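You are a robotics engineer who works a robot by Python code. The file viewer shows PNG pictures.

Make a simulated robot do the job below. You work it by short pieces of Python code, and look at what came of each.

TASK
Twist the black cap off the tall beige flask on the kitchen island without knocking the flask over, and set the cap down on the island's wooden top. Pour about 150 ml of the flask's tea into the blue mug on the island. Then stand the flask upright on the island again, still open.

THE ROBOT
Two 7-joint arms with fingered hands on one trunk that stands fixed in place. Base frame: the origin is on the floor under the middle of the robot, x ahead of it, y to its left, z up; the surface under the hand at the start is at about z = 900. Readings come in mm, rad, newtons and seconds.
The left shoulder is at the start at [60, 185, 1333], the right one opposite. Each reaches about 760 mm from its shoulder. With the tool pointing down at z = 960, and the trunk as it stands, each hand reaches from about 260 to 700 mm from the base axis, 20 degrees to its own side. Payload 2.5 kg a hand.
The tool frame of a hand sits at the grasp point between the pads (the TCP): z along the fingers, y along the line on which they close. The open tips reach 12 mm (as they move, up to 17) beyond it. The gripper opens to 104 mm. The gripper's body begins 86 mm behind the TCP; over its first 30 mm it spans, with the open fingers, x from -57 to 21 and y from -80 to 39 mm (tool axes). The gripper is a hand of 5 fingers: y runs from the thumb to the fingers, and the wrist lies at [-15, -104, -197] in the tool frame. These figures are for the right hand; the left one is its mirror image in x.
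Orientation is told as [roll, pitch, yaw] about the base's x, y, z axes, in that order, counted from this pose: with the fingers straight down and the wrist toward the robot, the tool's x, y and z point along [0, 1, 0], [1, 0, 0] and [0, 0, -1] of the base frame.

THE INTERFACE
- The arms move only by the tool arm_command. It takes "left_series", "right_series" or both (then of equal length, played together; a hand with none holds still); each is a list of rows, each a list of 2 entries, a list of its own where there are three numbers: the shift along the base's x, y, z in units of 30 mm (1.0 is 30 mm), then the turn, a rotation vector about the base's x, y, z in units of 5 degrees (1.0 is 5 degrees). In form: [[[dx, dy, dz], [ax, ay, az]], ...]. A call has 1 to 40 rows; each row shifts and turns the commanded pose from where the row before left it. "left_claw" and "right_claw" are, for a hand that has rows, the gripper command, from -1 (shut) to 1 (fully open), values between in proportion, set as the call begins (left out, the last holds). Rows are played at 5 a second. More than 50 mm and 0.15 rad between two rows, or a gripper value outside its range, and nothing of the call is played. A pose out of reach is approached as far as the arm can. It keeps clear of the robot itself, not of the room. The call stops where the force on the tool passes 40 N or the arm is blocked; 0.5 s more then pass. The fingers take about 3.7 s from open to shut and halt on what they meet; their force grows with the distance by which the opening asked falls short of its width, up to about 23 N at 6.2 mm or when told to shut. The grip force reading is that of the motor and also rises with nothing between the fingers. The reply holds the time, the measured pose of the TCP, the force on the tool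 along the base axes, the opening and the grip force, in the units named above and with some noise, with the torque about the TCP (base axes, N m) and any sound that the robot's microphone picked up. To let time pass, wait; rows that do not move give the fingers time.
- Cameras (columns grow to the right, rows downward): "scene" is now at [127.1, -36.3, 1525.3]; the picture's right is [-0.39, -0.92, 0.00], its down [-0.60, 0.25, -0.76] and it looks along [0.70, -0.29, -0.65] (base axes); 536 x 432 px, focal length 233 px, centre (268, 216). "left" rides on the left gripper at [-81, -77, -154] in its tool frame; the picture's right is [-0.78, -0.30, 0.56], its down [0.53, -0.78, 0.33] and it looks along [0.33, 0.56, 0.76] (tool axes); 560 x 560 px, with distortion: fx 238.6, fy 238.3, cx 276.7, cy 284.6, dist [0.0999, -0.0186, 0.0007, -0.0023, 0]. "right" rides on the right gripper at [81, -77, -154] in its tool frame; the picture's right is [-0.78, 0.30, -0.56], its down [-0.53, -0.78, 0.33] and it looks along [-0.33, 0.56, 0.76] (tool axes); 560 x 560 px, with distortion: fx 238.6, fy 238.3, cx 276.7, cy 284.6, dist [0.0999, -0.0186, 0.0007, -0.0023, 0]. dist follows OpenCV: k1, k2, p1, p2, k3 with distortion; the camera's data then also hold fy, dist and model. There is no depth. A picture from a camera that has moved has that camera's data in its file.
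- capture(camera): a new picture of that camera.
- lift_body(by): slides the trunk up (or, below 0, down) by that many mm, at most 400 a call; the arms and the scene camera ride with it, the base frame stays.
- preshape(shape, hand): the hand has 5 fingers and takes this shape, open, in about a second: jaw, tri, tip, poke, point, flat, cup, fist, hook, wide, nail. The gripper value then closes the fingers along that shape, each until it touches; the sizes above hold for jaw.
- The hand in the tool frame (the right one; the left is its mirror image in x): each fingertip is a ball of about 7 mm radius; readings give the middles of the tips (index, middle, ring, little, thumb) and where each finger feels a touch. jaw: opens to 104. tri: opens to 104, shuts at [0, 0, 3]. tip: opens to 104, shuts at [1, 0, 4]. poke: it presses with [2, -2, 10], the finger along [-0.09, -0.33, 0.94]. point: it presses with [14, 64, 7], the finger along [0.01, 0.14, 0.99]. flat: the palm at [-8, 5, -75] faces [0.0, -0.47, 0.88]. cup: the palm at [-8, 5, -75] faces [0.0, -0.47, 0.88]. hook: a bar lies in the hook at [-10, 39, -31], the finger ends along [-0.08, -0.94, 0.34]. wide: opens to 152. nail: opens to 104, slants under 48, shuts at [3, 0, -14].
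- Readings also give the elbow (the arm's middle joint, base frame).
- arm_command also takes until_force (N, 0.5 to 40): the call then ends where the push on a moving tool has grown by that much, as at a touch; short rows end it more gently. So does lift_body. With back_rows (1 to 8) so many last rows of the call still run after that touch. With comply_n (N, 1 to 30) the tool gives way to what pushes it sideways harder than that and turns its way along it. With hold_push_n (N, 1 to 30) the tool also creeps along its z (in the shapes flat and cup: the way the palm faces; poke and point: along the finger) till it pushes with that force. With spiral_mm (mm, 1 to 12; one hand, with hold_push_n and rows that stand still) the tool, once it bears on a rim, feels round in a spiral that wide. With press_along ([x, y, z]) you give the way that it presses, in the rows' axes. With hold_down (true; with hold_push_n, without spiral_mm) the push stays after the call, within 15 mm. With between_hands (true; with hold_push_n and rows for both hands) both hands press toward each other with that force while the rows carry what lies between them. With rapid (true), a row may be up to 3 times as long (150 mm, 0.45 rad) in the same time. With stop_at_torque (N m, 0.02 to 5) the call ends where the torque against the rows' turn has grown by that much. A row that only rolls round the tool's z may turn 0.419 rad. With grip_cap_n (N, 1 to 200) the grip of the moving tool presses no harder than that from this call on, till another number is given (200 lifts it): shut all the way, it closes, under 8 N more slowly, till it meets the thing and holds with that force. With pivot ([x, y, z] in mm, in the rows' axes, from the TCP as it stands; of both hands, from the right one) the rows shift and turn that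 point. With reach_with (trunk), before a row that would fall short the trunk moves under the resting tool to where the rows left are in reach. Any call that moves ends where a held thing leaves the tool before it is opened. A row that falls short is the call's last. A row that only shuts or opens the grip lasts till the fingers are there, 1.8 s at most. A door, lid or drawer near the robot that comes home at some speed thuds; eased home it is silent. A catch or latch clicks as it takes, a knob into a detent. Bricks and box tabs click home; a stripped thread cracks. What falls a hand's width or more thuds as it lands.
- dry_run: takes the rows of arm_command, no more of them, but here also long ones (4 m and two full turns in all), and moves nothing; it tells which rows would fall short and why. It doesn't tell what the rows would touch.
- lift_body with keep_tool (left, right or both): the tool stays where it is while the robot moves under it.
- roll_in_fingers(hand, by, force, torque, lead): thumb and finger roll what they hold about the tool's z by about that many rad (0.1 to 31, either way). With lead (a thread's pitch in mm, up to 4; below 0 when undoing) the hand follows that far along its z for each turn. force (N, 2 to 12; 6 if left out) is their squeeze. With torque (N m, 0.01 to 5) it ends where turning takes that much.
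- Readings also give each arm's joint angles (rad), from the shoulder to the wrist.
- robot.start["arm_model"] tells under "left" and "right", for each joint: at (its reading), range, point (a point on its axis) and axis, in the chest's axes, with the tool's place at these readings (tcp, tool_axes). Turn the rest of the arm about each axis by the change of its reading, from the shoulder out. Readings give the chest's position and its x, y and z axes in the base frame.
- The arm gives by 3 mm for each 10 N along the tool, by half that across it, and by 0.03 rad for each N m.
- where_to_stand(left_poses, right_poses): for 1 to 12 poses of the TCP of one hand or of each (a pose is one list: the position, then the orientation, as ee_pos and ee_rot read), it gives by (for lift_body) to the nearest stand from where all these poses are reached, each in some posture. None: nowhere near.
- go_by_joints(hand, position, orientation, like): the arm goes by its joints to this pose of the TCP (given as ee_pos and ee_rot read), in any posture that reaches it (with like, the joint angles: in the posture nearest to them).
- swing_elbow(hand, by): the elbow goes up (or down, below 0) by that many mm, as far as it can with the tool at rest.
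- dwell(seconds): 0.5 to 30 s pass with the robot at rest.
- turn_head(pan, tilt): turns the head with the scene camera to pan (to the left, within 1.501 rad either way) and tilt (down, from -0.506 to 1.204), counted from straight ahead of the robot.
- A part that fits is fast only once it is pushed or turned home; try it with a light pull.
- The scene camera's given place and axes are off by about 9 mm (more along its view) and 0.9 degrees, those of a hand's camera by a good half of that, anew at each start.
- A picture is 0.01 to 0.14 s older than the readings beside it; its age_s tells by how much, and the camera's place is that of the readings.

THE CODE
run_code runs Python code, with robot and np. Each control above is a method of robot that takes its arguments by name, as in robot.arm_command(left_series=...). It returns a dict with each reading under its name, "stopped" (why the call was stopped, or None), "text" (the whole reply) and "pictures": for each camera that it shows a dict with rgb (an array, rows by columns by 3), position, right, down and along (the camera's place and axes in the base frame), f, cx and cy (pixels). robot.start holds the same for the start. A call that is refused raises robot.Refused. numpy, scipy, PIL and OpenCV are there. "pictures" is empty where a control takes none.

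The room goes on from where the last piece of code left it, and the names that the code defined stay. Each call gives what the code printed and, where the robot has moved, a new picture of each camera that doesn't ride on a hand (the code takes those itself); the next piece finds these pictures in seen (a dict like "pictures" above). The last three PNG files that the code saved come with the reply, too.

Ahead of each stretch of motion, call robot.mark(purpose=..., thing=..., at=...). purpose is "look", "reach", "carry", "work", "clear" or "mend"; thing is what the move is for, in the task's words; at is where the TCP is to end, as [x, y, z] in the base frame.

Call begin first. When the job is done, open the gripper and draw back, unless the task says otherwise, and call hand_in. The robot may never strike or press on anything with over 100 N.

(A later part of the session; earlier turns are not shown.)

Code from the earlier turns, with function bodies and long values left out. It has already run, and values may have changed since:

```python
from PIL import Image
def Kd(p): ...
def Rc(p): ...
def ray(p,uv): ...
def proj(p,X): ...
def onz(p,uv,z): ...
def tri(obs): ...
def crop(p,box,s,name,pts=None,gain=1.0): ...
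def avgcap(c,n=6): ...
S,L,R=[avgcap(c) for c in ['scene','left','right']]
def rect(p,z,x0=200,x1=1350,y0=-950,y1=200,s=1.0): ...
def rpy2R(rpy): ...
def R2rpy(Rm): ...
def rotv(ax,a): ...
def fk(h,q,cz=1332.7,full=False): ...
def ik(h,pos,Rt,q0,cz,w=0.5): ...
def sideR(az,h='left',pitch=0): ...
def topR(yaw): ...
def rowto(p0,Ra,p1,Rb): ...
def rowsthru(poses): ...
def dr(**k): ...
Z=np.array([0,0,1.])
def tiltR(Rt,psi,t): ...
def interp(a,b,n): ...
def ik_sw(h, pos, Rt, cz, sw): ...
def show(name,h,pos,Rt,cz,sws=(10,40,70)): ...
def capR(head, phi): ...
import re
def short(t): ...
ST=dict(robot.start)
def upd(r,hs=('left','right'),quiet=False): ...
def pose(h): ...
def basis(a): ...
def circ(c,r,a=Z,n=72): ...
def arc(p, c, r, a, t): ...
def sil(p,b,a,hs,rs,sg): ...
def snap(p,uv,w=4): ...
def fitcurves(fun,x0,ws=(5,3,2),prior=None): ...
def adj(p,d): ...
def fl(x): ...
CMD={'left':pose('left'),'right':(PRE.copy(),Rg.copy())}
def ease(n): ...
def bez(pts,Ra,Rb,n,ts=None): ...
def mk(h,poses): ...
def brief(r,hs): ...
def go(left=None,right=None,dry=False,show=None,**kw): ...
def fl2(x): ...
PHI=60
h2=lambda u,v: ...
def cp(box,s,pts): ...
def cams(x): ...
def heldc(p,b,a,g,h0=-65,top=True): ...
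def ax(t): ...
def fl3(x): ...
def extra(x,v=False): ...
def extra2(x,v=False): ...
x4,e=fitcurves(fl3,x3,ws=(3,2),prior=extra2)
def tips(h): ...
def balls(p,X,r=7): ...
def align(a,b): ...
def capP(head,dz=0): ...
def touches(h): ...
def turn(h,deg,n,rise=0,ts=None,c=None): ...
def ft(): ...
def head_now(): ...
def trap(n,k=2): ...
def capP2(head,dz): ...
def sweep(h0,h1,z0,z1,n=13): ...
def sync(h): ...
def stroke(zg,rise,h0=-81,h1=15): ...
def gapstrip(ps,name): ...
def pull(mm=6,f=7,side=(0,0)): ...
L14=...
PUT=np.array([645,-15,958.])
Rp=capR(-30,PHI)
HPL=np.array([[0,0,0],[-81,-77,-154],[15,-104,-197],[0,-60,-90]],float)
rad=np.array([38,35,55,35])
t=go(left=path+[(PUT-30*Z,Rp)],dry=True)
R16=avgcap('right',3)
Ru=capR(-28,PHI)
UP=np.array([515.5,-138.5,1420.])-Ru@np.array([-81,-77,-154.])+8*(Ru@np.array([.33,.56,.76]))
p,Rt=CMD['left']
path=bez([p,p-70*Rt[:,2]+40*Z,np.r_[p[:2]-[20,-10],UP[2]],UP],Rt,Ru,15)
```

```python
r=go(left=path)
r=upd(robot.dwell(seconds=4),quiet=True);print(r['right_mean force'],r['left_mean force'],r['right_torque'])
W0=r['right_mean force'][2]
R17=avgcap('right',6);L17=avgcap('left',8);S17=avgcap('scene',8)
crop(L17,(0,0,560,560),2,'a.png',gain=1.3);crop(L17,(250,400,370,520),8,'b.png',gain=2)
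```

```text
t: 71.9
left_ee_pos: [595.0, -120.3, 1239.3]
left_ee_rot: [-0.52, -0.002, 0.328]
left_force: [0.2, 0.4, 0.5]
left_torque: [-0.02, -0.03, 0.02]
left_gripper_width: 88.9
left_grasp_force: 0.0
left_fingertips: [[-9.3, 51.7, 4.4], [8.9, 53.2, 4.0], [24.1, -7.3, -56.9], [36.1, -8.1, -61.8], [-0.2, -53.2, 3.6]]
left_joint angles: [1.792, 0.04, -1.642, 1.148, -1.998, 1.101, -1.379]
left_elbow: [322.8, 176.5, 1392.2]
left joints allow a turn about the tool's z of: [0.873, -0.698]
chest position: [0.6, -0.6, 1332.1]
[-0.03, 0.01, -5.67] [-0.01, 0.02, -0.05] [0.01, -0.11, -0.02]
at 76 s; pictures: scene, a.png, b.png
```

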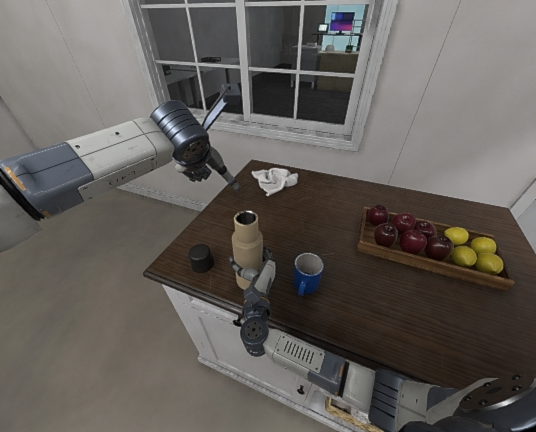

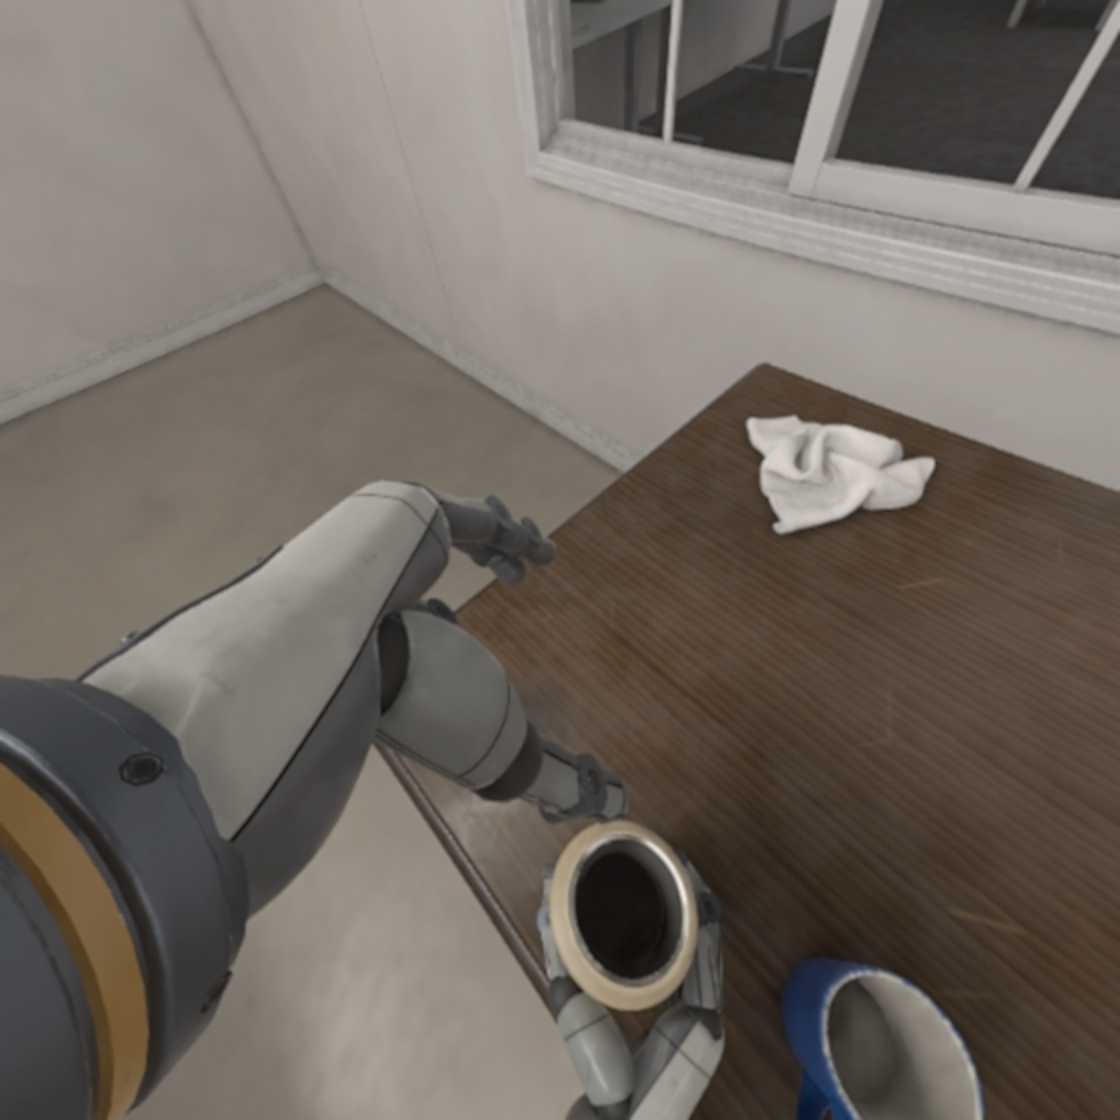

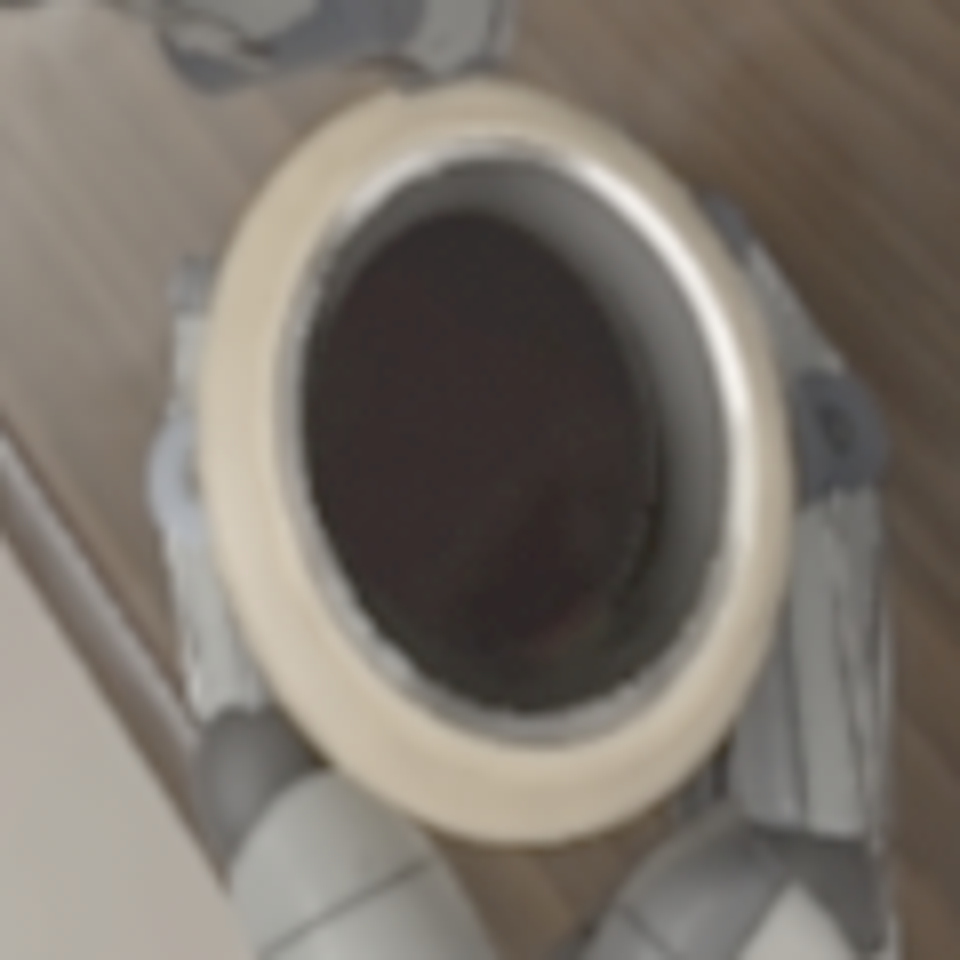

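```python
C=cams(x4)
def openc(p,m,a,x,kind):
    rn0,rn1,ri,hs,rb=x;o=[]
    if kind in 'RS':
        for sg in (-1,1):
            h=np.linspace(-52,-8,12);o.append((p,sil(p,m,a,h,np.interp(h,[-60,0],[rn1,rn0]),sg)))
            h=np.linspace(-125,-72,12);o.append((p,sil(p,m,a,h,[rb]*12,sg)))
    if kind=='R':
        o.append((p,arc(p,m-1.2*a,rn0-1,a,np.linspace(-60,60,15))))
        h=np.linspace(-228,-185,8);o.append((p,sil(p,m,a,h,[rb]*8,-1)))
    if kind=='S':
        o.append((p,arc(p,m-1*a,rn0-1,a,np.linspace(110,250,12))))
    if kind=='L':
        o.append((p,circ(m-2*a,ri,a,30)));o.append((p,circ(m-hs*a,rb,a,30)))
    return o
fo=lambda x:sum([openc(adj(p,C[k]),x[:3],ax(x[3:5]),x[5:],k) for p,k in [(R17,'R'),(S17,'S'),(L17,'L')]],[])
xo,e=fitcurves(fo,[515,-139,1172,0,0,26,27,20,64,38],ws=(6,4,2));print(xo,e)
cs=fo(xo)
crop(R17,(30,120,420,450),3,'a.png',np.vstack([proj(p,X) for p,X in cs[:6]]),1.3)
crop(L17,(250,400,510,560),4,'b.png',np.vstack([proj(p,X) for p,X in cs[11:]]+[proj(adj(L17,C['L']),circ(x4[31:34],x4[34]))]),1.5)
crop(L14,(280,470,410,560),8,'c.png',proj(adj(L14,C['L']),circ(x4[31:34],x4[34])),1.6)
```

```text
code11:16: RuntimeWarning: invalid value encountered in arccos
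  o.append(arc(p,c,r,a,[sg*np.degrees(np.arccos(r/d))])[0])
[ 514.972 -143.339 1173.472    0.016   -0.031   27.422   27.62    22.405   66.386   37.732] 0.4125999131929927
at 76 s; pictures: a.png, b.png, c.png
```

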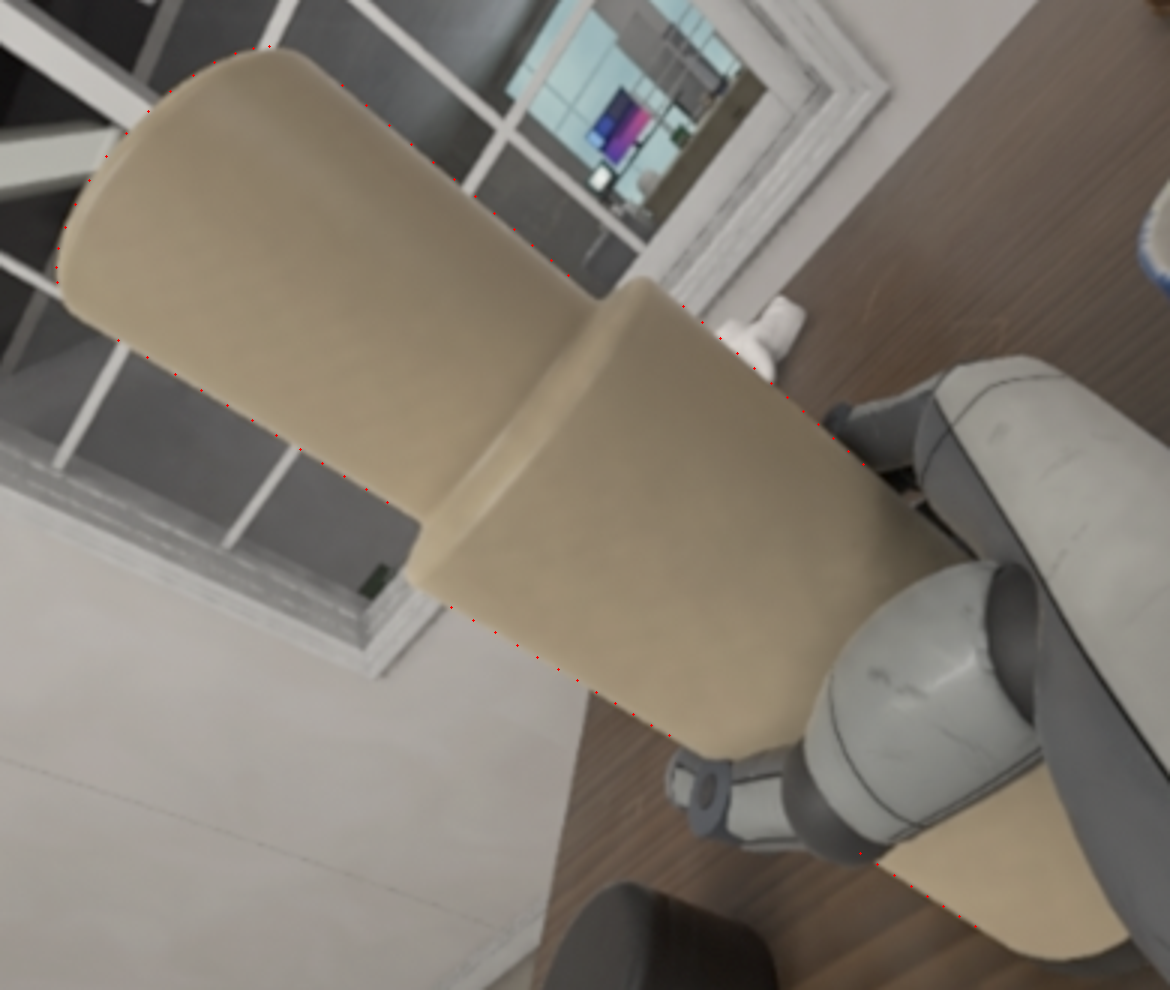

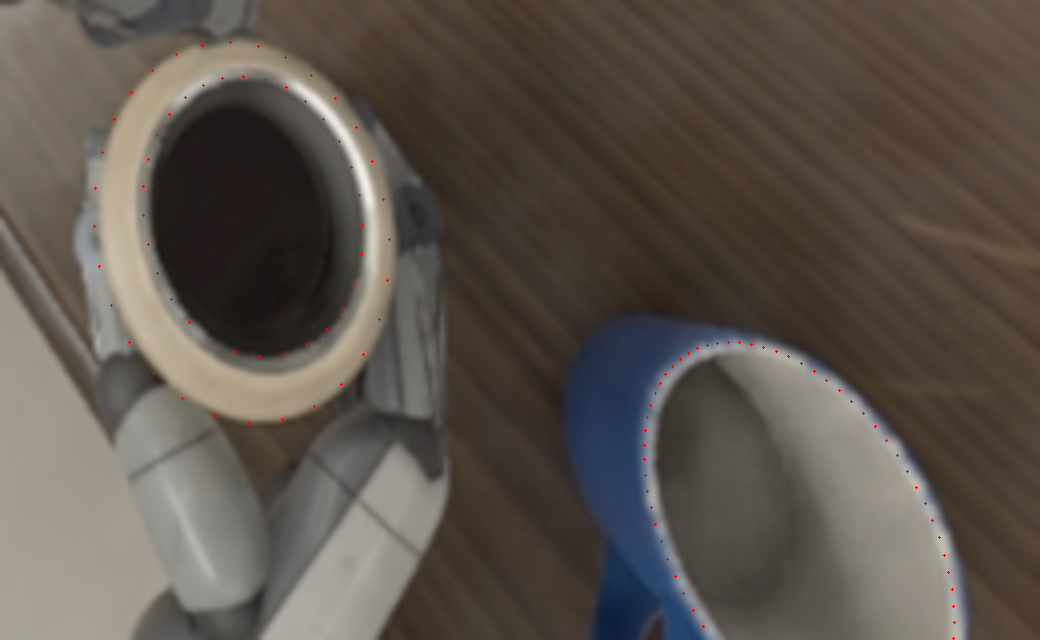

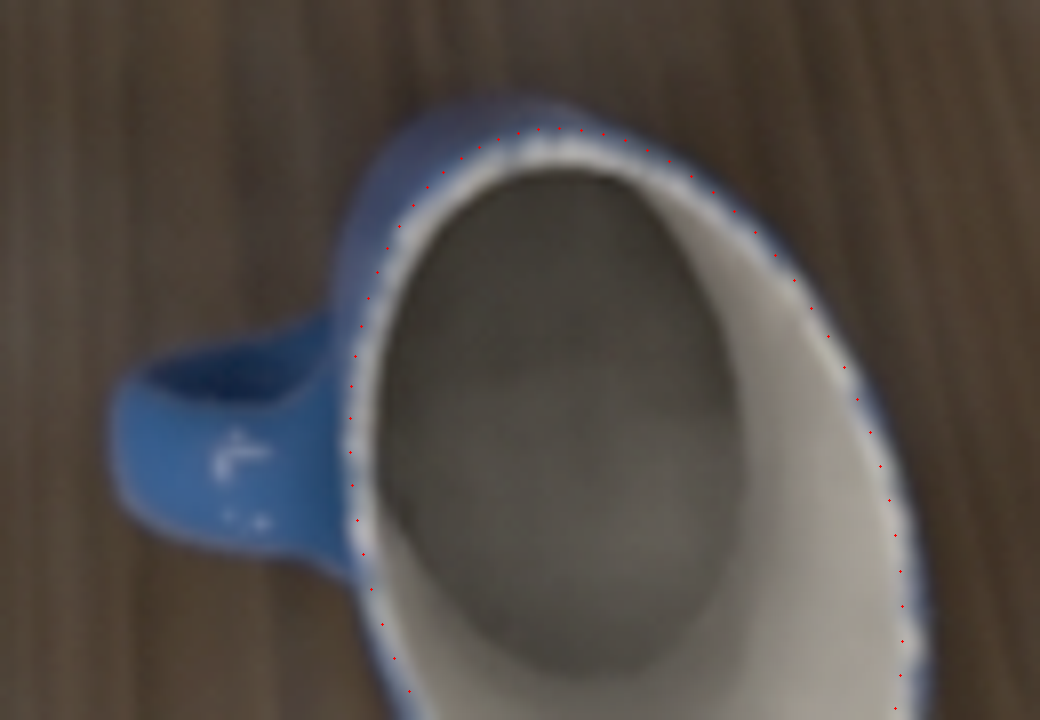

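```python
MC=np.array([452.,-297.,995.5]);TZ=905.
bot=[(adj(L14,C['L']),cp((280,470),8,[(650,197),(700,270),(735,380),(742,480),(720,590),(660,660),(590,680),(500,650),(440,590),(400,520)])),
     (adj(R,C['R']),cp((95,245),11,[(430,365),(490,330),(570,320),(650,340),(720,400),(750,470)]))]
for z in [908,912,916,920,925]:
    print(z,[np.linalg.norm(np.array([onz(p,u,z) for u in uv])[:,:2]-MC[:2],axis=1).round(0) for p,uv in bot])
def kept(th,rb):
    xs=np.arange(-36,36,.25)+.125;hs=np.arange(6,250,1.)+.5
    rr=np.interp(hs,[0,182,190,250],[rb,rb,21.5,21.5]);X,Hh=np.meshgrid(xs,hs)
    w=2*np.sqrt(np.maximum(rr[:,None]**2-X**2,0));t=np.radians(th)
    z=Hh*np.cos(t)-X*np.sin(t);return (w*(z<250*np.cos(t)-21.5*np.sin(t))).sum()*.25/1000
for rb in (31,35): print(rb,[(t,round(kept(t,rb))) for t in (50,60,65,70,73,76,79,82,85,88,90)])
sync('right');pR,RR=CMD['right']
mT=RR.T@(xo[:3]-pR);aT=RR.T@ax(xo[3:5]);print(mT,aT)
RU=align(ax(xo[3:5]),Z)@RR;PSI=-102
def pourP(th,u,zl,side=0):
    Rt,d=tiltR(RU,PSI,th);t=np.radians(th);e=d*np.cos(t)-Z*np.sin(t)
    lip=np.r_[MC[:2],zl]+u*d+side*np.cross(Z,d);return lip-22*e-Rt@mT,Rt
prof=[(0,27.5),(-15,27.5),(-30,27.5),(-45,27.5),(-58,27.6),(-65,38),(-80,38),(-100,38),(-130,38),(-170,38),(-210,38),(-250,38)]
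FP=np.vstack([circ(mT+h*aT,r_,aT,36) for h,r_ in prof])
HPR=np.array([[x,y,z] for x in (-55,-20,20) for y,z in [(45,8),(62,-12),(72,-40),(62,-70),(39,-90),(5,-125),(-35,-180),(-70,-225)]]+[[81+a,-77+b,-154+c] for a in(-22,22) for b in(-22,22) for c in(-22,22)],float)
def clear(P_):
    o=[]
    for A in (FP,HPR):
        W=P_[0]+A@P_[1].T
        dm=np.hypot(np.maximum(np.linalg.norm(W[:,:2]-MC[:2],axis=1)-41,0),np.maximum(W[:,2]-997,0)).min()
        dh=np.hypot(np.maximum(np.linalg.norm(W[:,:2]-[410,-260],axis=1)-18,0),np.maximum(W[:,2]-985,0)).min()
        o+=[min(dm,dh),W[:,2].min()-TZ]
    return np.round(o)
def zlip(th): return np.interp(th,[40,50,60,66,72,78,84,92],[1126,1096,1064,1044,1030,1024,1019,1014])
for th in (40,50,60,66,72,78,84,92): print(th,clear(pourP(th,-8,zlip(th))),pourP(th,-8,zlip(th))[0])
```

```text
908 [array([34., 34., 34., 34., 35., 35., 35., 35., 34., 33.]), array([33., 34., 34., 34., 32., 32.])]
912 [array([33., 34., 33., 33., 34., 34., 34., 34., 34., 33.]), array([32., 33., 33., 32., 31., 31.])]
916 [array([33., 33., 33., 33., 33., 33., 34., 34., 33., 33.]), array([31., 31., 31., 31., 29., 30.])]
920 [array([33., 33., 32., 32., 32., 32., 33., 33., 33., 33.]), array([30., 30., 30., 29., 28., 29.])]
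925 [array([33., 32., 31., 31., 31., 31., 32., 32., 32., 32.]), array([30., 29., 28., 27., 26., 29.])]
31 [(50, 599), (60, 576), (65, 553), (70, 518), (73, 486), (76, 439), (79, 368), (82, 279), (85, 187), (88, 101), (90, 52)]
35 [(50, 748), (60, 720), (65, 691), (70, 645), (73, 604), (76, 543), (79, 456), (82, 354), (85, 250), (88, 151), (90, 93)]
[141.933   1.548 -29.371] [ 0.998  0.034 -0.049]
40 [43. 19.  3. 35.] [ 498.396 -181.691 1035.12 ]
50 [40. 18. 22. 21.] [ 501.315 -167.955 1026.372]
60 [26. 20. 41. 10.] [ 503.423 -158.038 1017.74 ]
66 [21. 23. 52.  5.] [ 504.271 -154.051 1012.483]
72 [16. 33. 61.  8.] [ 504.793 -151.593 1013.571]
78 [15. 51. 68. 20.] [ 504.985 -150.691 1022.839]
84 [13. 72. 75. 34.] [ 504.844 -151.356 1033.12 ]
92 [12. 95. 76. 55.] [ 504.141 -154.662 1048.225]
at 76 s; pictures: none, as the robot has not moved
```

```python
def zlip(th): return np.interp(th,[60,66,72,78,84,92],[1074,1056,1039,1026,1019,1014])
U=-9
P68=pourP(68,U,zlip(68))
path=bez([pR,pR+[-5,0,25],P68[0]+[5,3,12],P68[0]],RR,P68[1],22)
cl=np.array([clear(q) for q in path]);print(cl.min(0))
t=go(right=path+[pourP(a,U,zlip(a)) for a in (74,80,86,92)],dry=True);print(t)
if 'every row' in t and cl.min()>10:
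    robot.mark(purpose='carry',thing='tall beige flask',at=[float(v) for v in P68[0]])
    r=go(right=path);print(P68[0],R2rpy(P68[1]))
def look(n=3):
    global Rn,Ln,Sn
    Rn=avgcap('right',n);Ln=avgcap('left',n);Sn=avgcap('scene',n)
    crop(Rn,(0,0,560,560),2,'a.png',gain=1.3);crop(Ln,(280,380,520,560),4,'b.png',gain=1.4);crop(Sn,(240,220,350,310),9,'c.png',gain=1.3)
look()
```

```text
[26. 18. 40. 17.]
every row is in reach
t: 80.7
right_ee_pos: [506.0, -153.4, 1022.6]
right_ee_rot: [2.324, 0.944, -0.889]
right_force: [-0.1, -0.1, -5.8]
right_torque: [-0.15, -0.07, 0.03]
right_gripper_width: 52.6
right_grasp_force: 23.4
right_fingertips: [[5.7, 30.9, 4.1], [-11.4, 30.8, 3.7], [-27.4, 31.9, -1.0], [-43.9, 43.5, -13.1], [0.4, -38.1, 2.0]]
right_touch: [[7.8, 33.4, -18.1], [-11.1, 26.6, 1.3], [-27.1, 29.3, -2.5], [-45.6, 30.9, -31.8], [0.2, -36.0, -10.3]]
right_joint angles: [-0.002, 0.255, -0.618, 1.614, 1.906, 0.862, 1.119]
right_elbow: [75.6, -243.7, 1072.1]
right joints allow a turn about the tool's z of: [2.618, -1.396]
chest position: [0.2, -0.9, 1333.7]
[ 504.689 -152.082 1023.815] [ 2.331  0.948 -0.885]
at 81 s; pictures: scene, a.png, b.png, c.png
```

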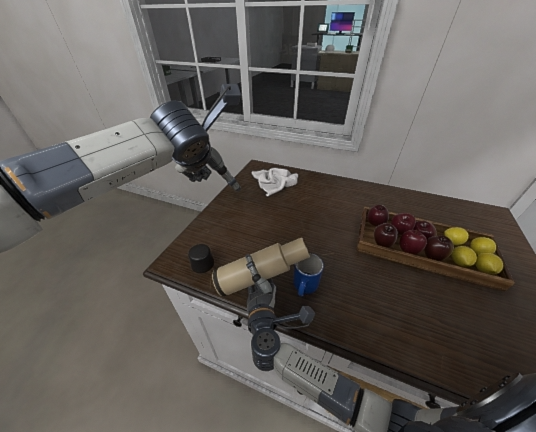

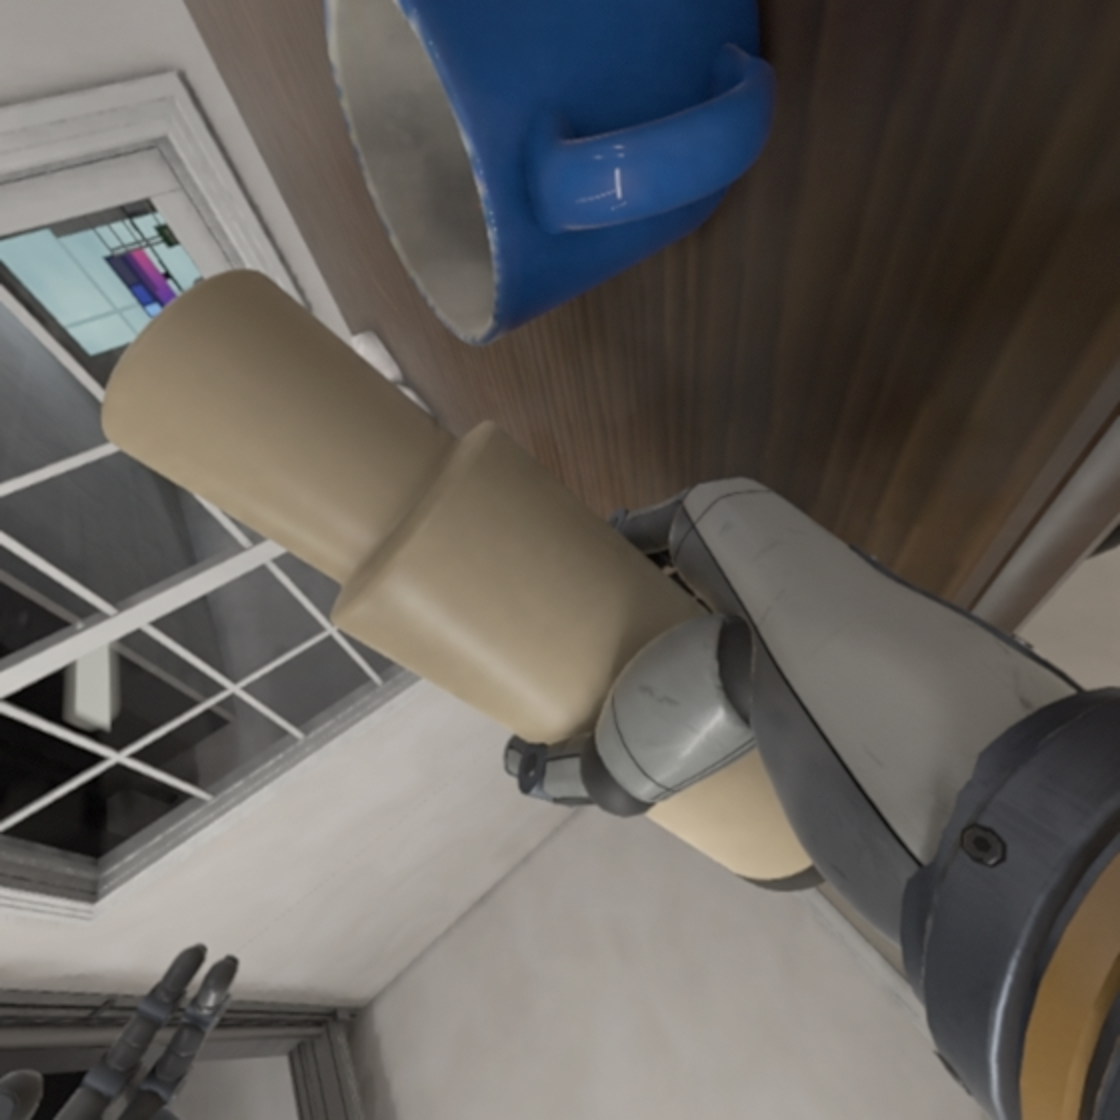

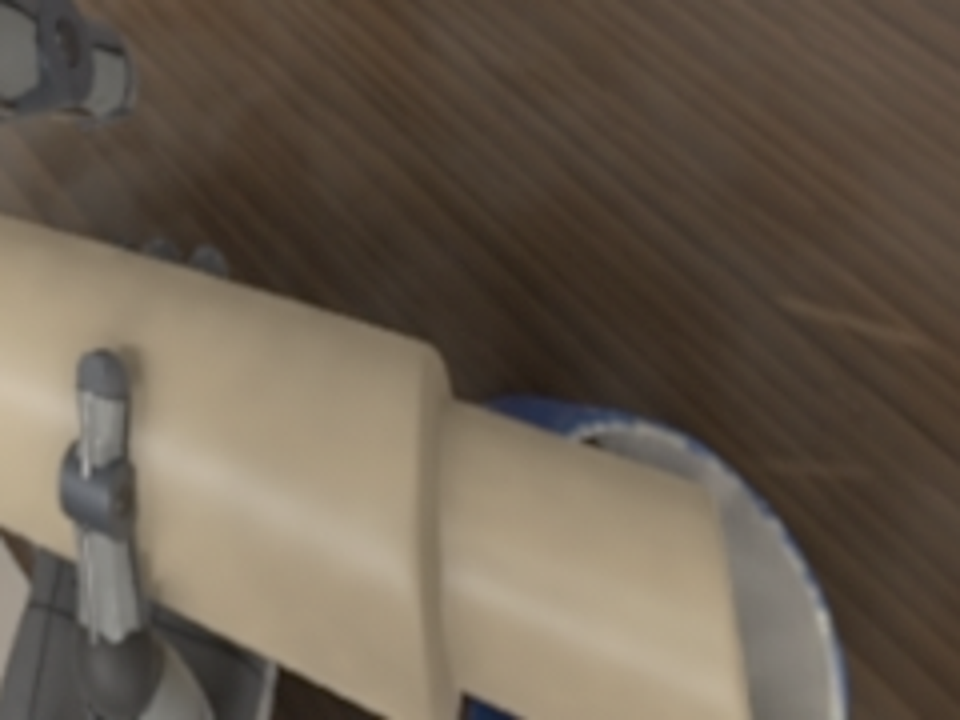

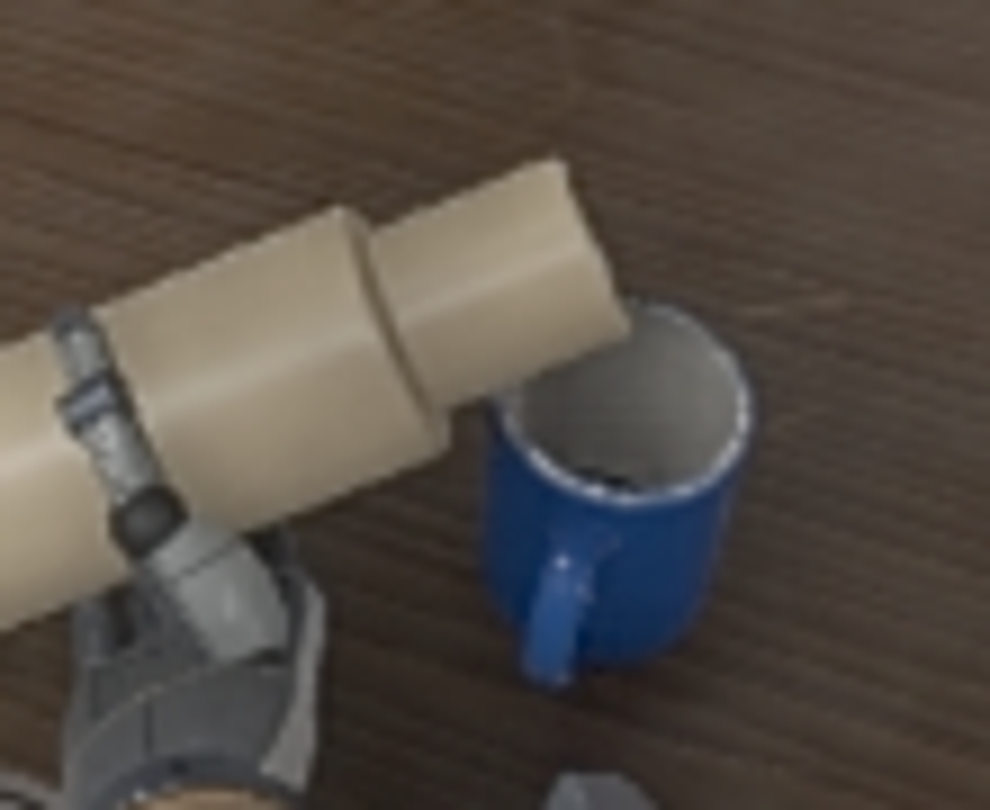

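```python
def fitlip():
    p,Rt=pose('right');m0=p+Rt@mT;a0=Rt@aT;u,v,_=basis(a0)
    A=lambda x:(a0+x[3]*u+x[4]*v)/np.linalg.norm(a0+x[3]*u+x[4]*v)
    f=lambda x:openc(adj(Rn,C['R']),x[:3],A(x),xo[5:],'R')+openc(adj(Sn,C['S']),x[:3],A(x),xo[5:],'S')[:4]+[c for c in openc(adj(Ln,C['L']),x[:3],A(x),xo[5:],'S')[:4]]
    x,e=fitcurves(f,np.r_[m0,0,0],ws=(4,2));a=A(x);dn=-Z+a*a[2];dn/=np.linalg.norm(dn);lip=x[:3]+22*dn
    d=tiltR(RU,PSI,0)[1]
    print('tilt',np.degrees(np.arccos(a[2])).round(1),'model',np.degrees(np.arccos(a0[2])).round(1),'lip u,side,z',np.round([(lip-MC)@d,(lip-MC)@np.cross(Z,d),lip[2]],1),e)
    return lip,a
lip,_=fitlip()
TH=68.;SIDE=0
def tilt_to(th,n,hold=0):
    global TH
    path=[pourP(a,U,zlip(a),SIDE) for a in TH+(th-TH)*trap(n)];TH=th
    sync('right');r=go(right=path+[path[-1]]*hold,show=[])
    print('t',ST['t'],'tilt',np.degrees(np.arccos((pose('right')[1]@aT)[2])).round(2),r.get('right_mean force'),r['right_force'],r['right_torque'],[l for l in r['text'].split('\n') if not re.match(r'(t:|left|right|chest|trunk|head)',l)])
    return r
if np.linalg.norm((lip-MC)[:2])<16:
    robot.mark(purpose='work',thing='tea into the blue mug',at=[float(v) for v in pourP(84,U,zlip(84))[0]])
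    tilt_to(75,8,3);look();fitlip()
```

```text
tilt 67.9 model 67.7 lip u,side,z [  -7.6    1.1 1049. ] 0.4223213315809292
t 83.0 tilt 75.26 [0.16, -0.06, -5.42] [0.2, 0.4, -5.3] [-0.11, -0.09, 0.0] []
tilt 74.7 model 75.3 lip u,side,z [  -7.9   -0.  1033.6] 0.39561905555405763
at 83 s; pictures: scene, a.png, b.png, c.png
```

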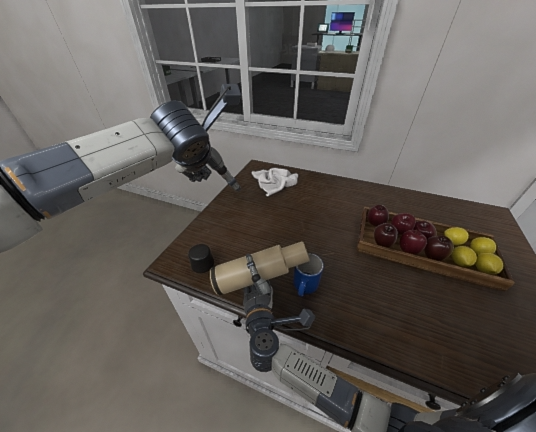

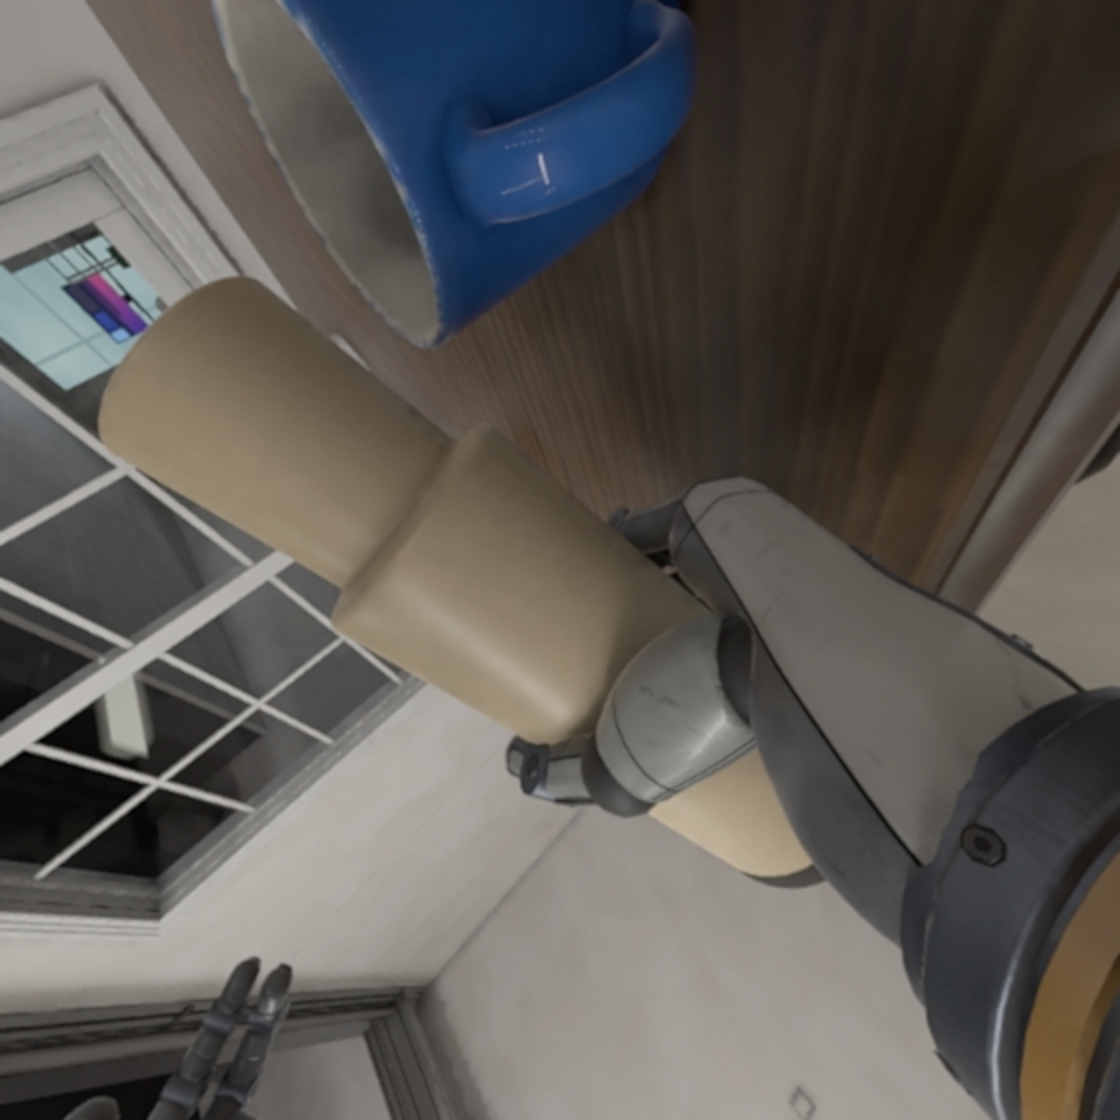

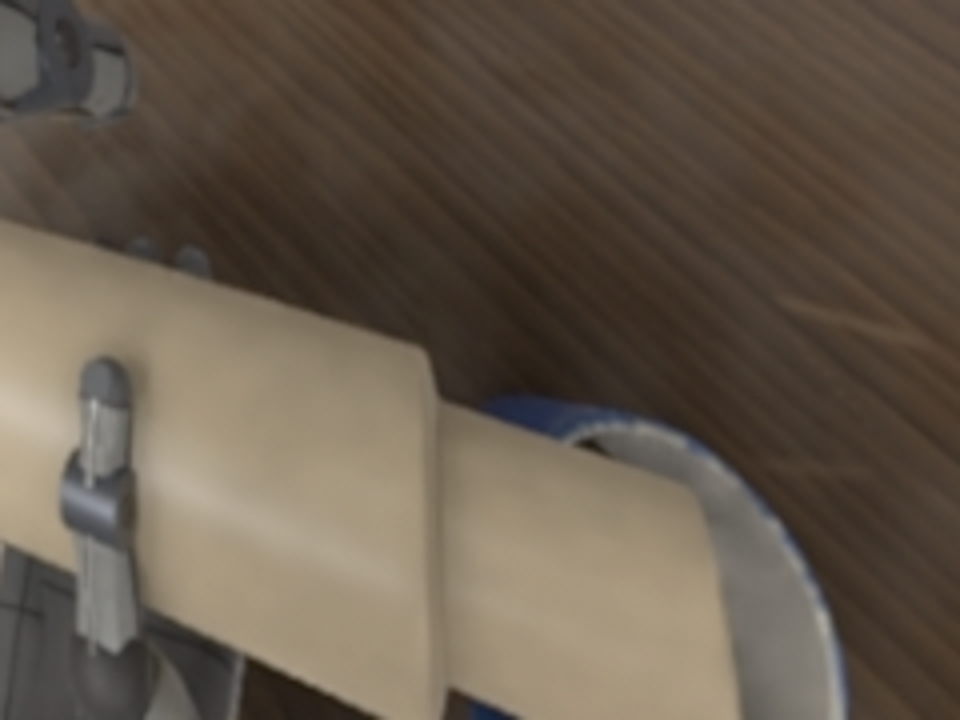

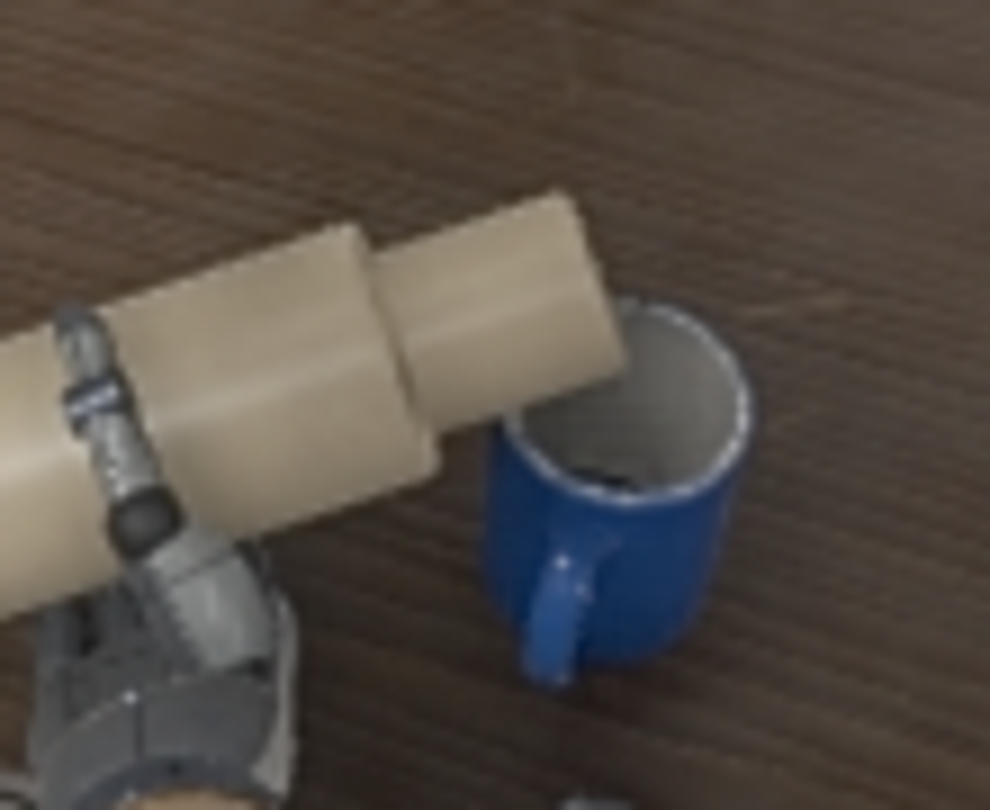

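```python
def look(n=1,lev=None):
    global Rn,Ln,Sn
    Rn=avgcap('right',n);Ln=avgcap('left',n);Sn=avgcap('scene',n)
    pts=None if lev is None else np.vstack([proj(adj(Sn,C['S']),circ(np.r_[MC[:2],lev],35,Z,36)),proj(adj(Sn,C['S']),circ(MC,37.8,Z,36))])
    a=Image.fromarray(Rn['rgb']).crop((30,0,330,300)).resize((600,600),Image.BICUBIC)
    b=crop(Sn,(280,235,340,295),10,'/tmp/t.bmp',pts,gain=1.3)
    W=Image.new('RGB',(1200,600));W.paste(a,(0,0));W.paste(b,(600,0));W.save('a.png')
tilt_to(78,6,5);look()
```

```text
t 85.3 tilt 77.96 [0.19, -0.1, -5.58] [0.1, 0.3, -5.6] [-0.11, -0.07, -0.01] []
at 85 s; pictures: scene, a.png
```

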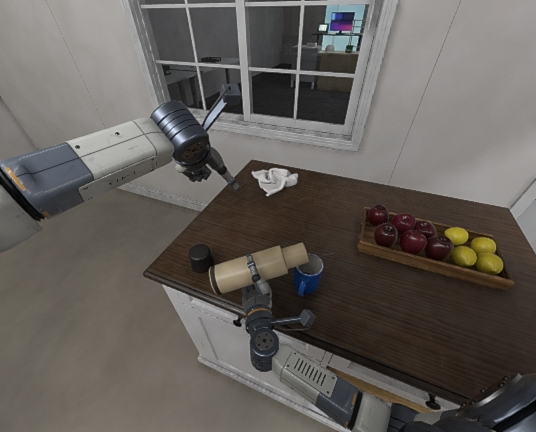

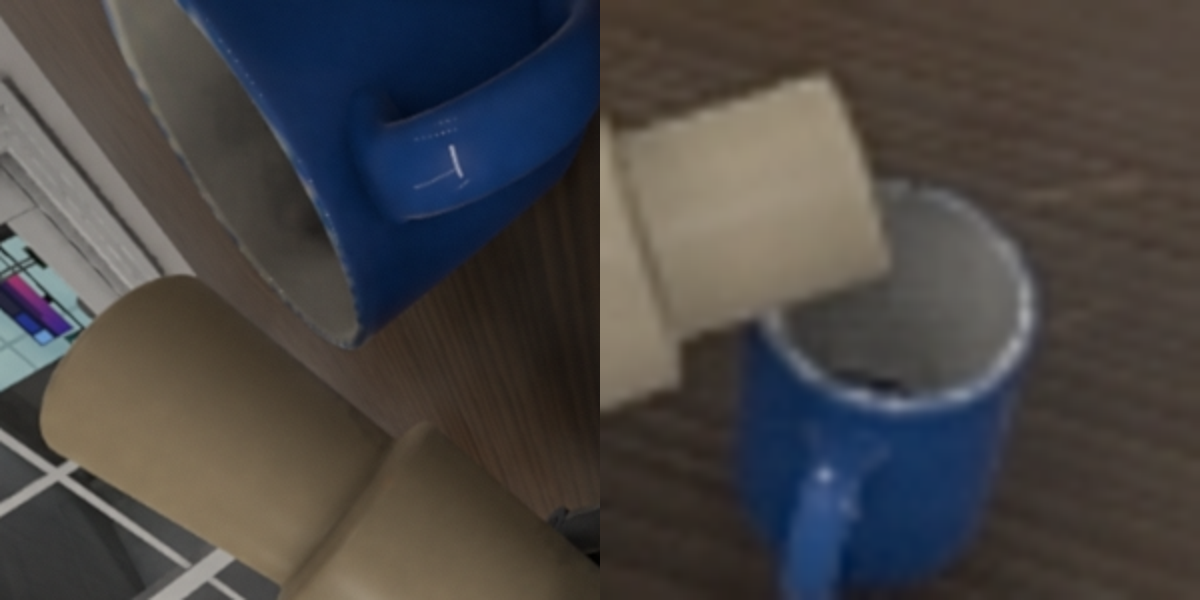

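```python
tilt_to(80.5,6,5);look()
```

```text
t 87.6 tilt 80.42 [-0.13, -0.11, -5.12] [-0.5, -0.6, -5.4] [-0.09, -0.1, 0.01] []
at 88 s; pictures: scene, a.png
```

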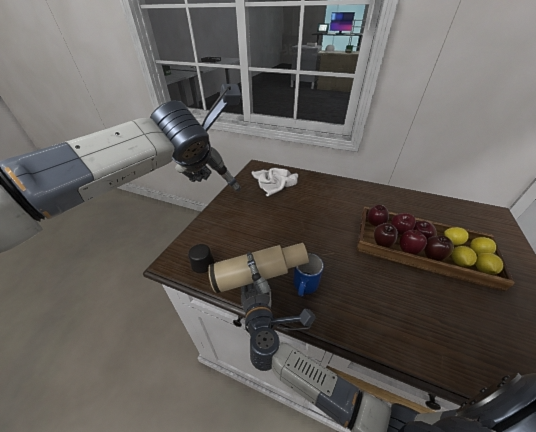

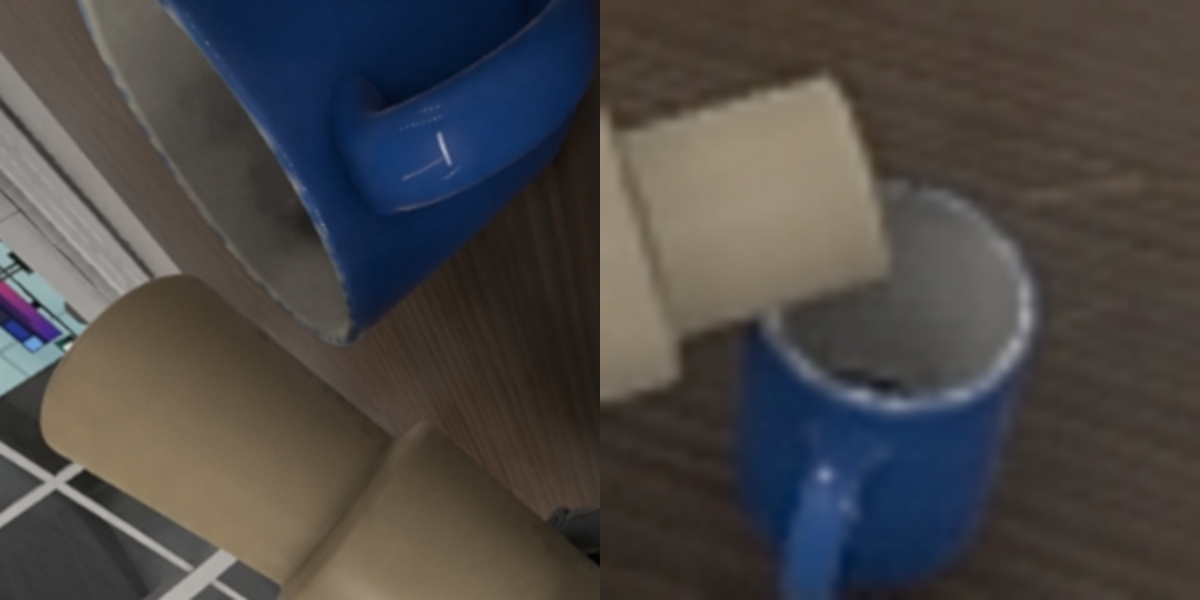

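```python
tilt_to(82.5,5,9);look()
```

```text
t 90.6 tilt 82.62 [0.15, -0.26, -5.76] [-0.9, 0.1, -5.8] [-0.09, -0.13, 0.0] []
at 91 s; pictures: scene, a.png
```

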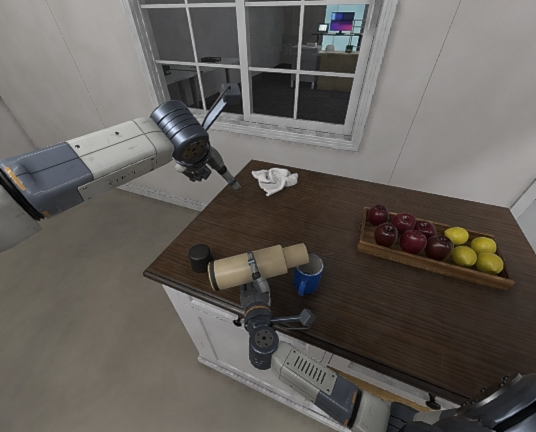

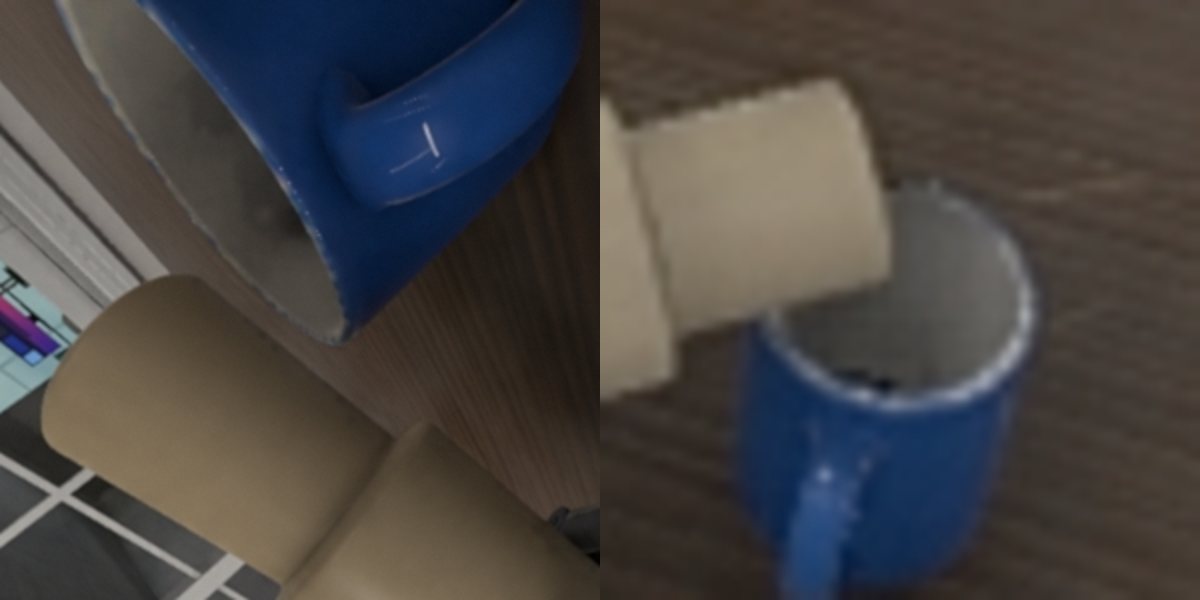

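```python
tilt_to(84.5,5,5);look()
```

```text
t 93.3 tilt 84.19 [0.18, -0.09, -5.26] [0.2, -1.1, -4.9] [-0.04, -0.1, 0.0] []
at 93 s; pictures: scene, a.png
```

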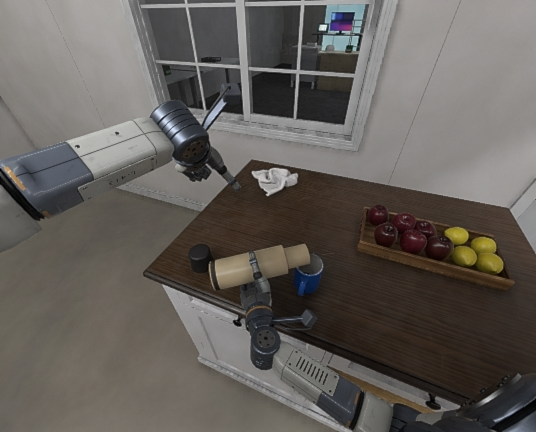

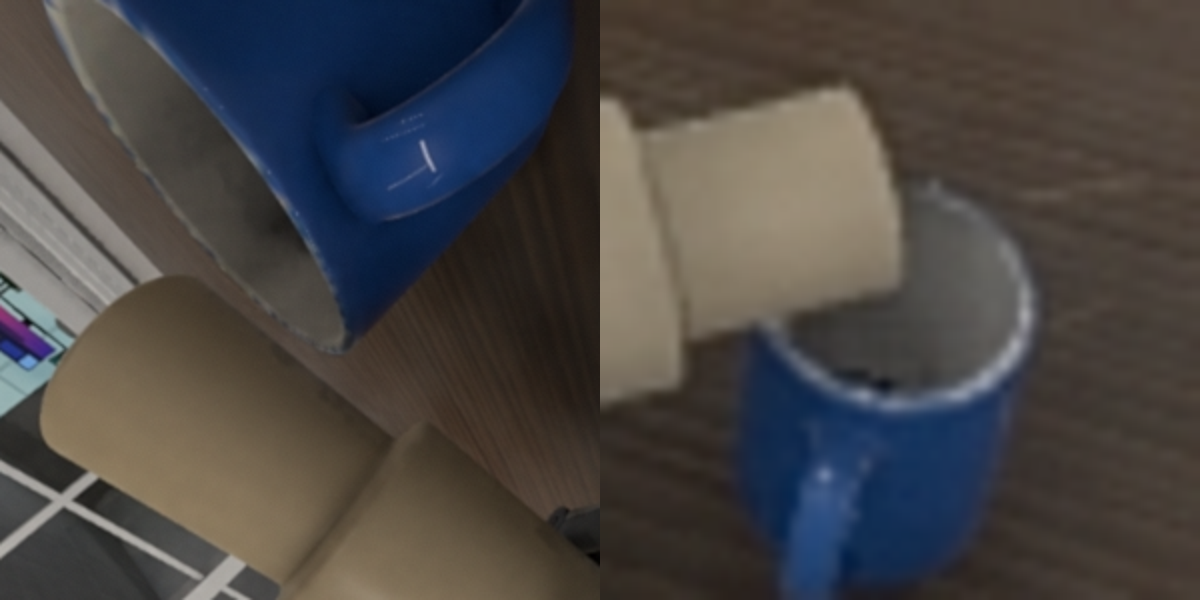

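```python
fitlip();print(clear(pose('right')),pose('right')[0]-pourP(TH,U,zlip(TH))[0])
tilt_to(86.3,5,7);look()
```

```text
tilt 83.8 model 84.2 lip u,side,z [  -6.4    1.6 1018.1] 0.35187586723006453
[14. 74. 74. 35.] [-0.725 -1.697  0.324]
t 95.8 tilt 86.65 [0.08, -0.15, -5.35] [-0.6, 0.2, -5.7] [-0.05, -0.1, 0.02] []
at 96 s; pictures: scene, a.png
```

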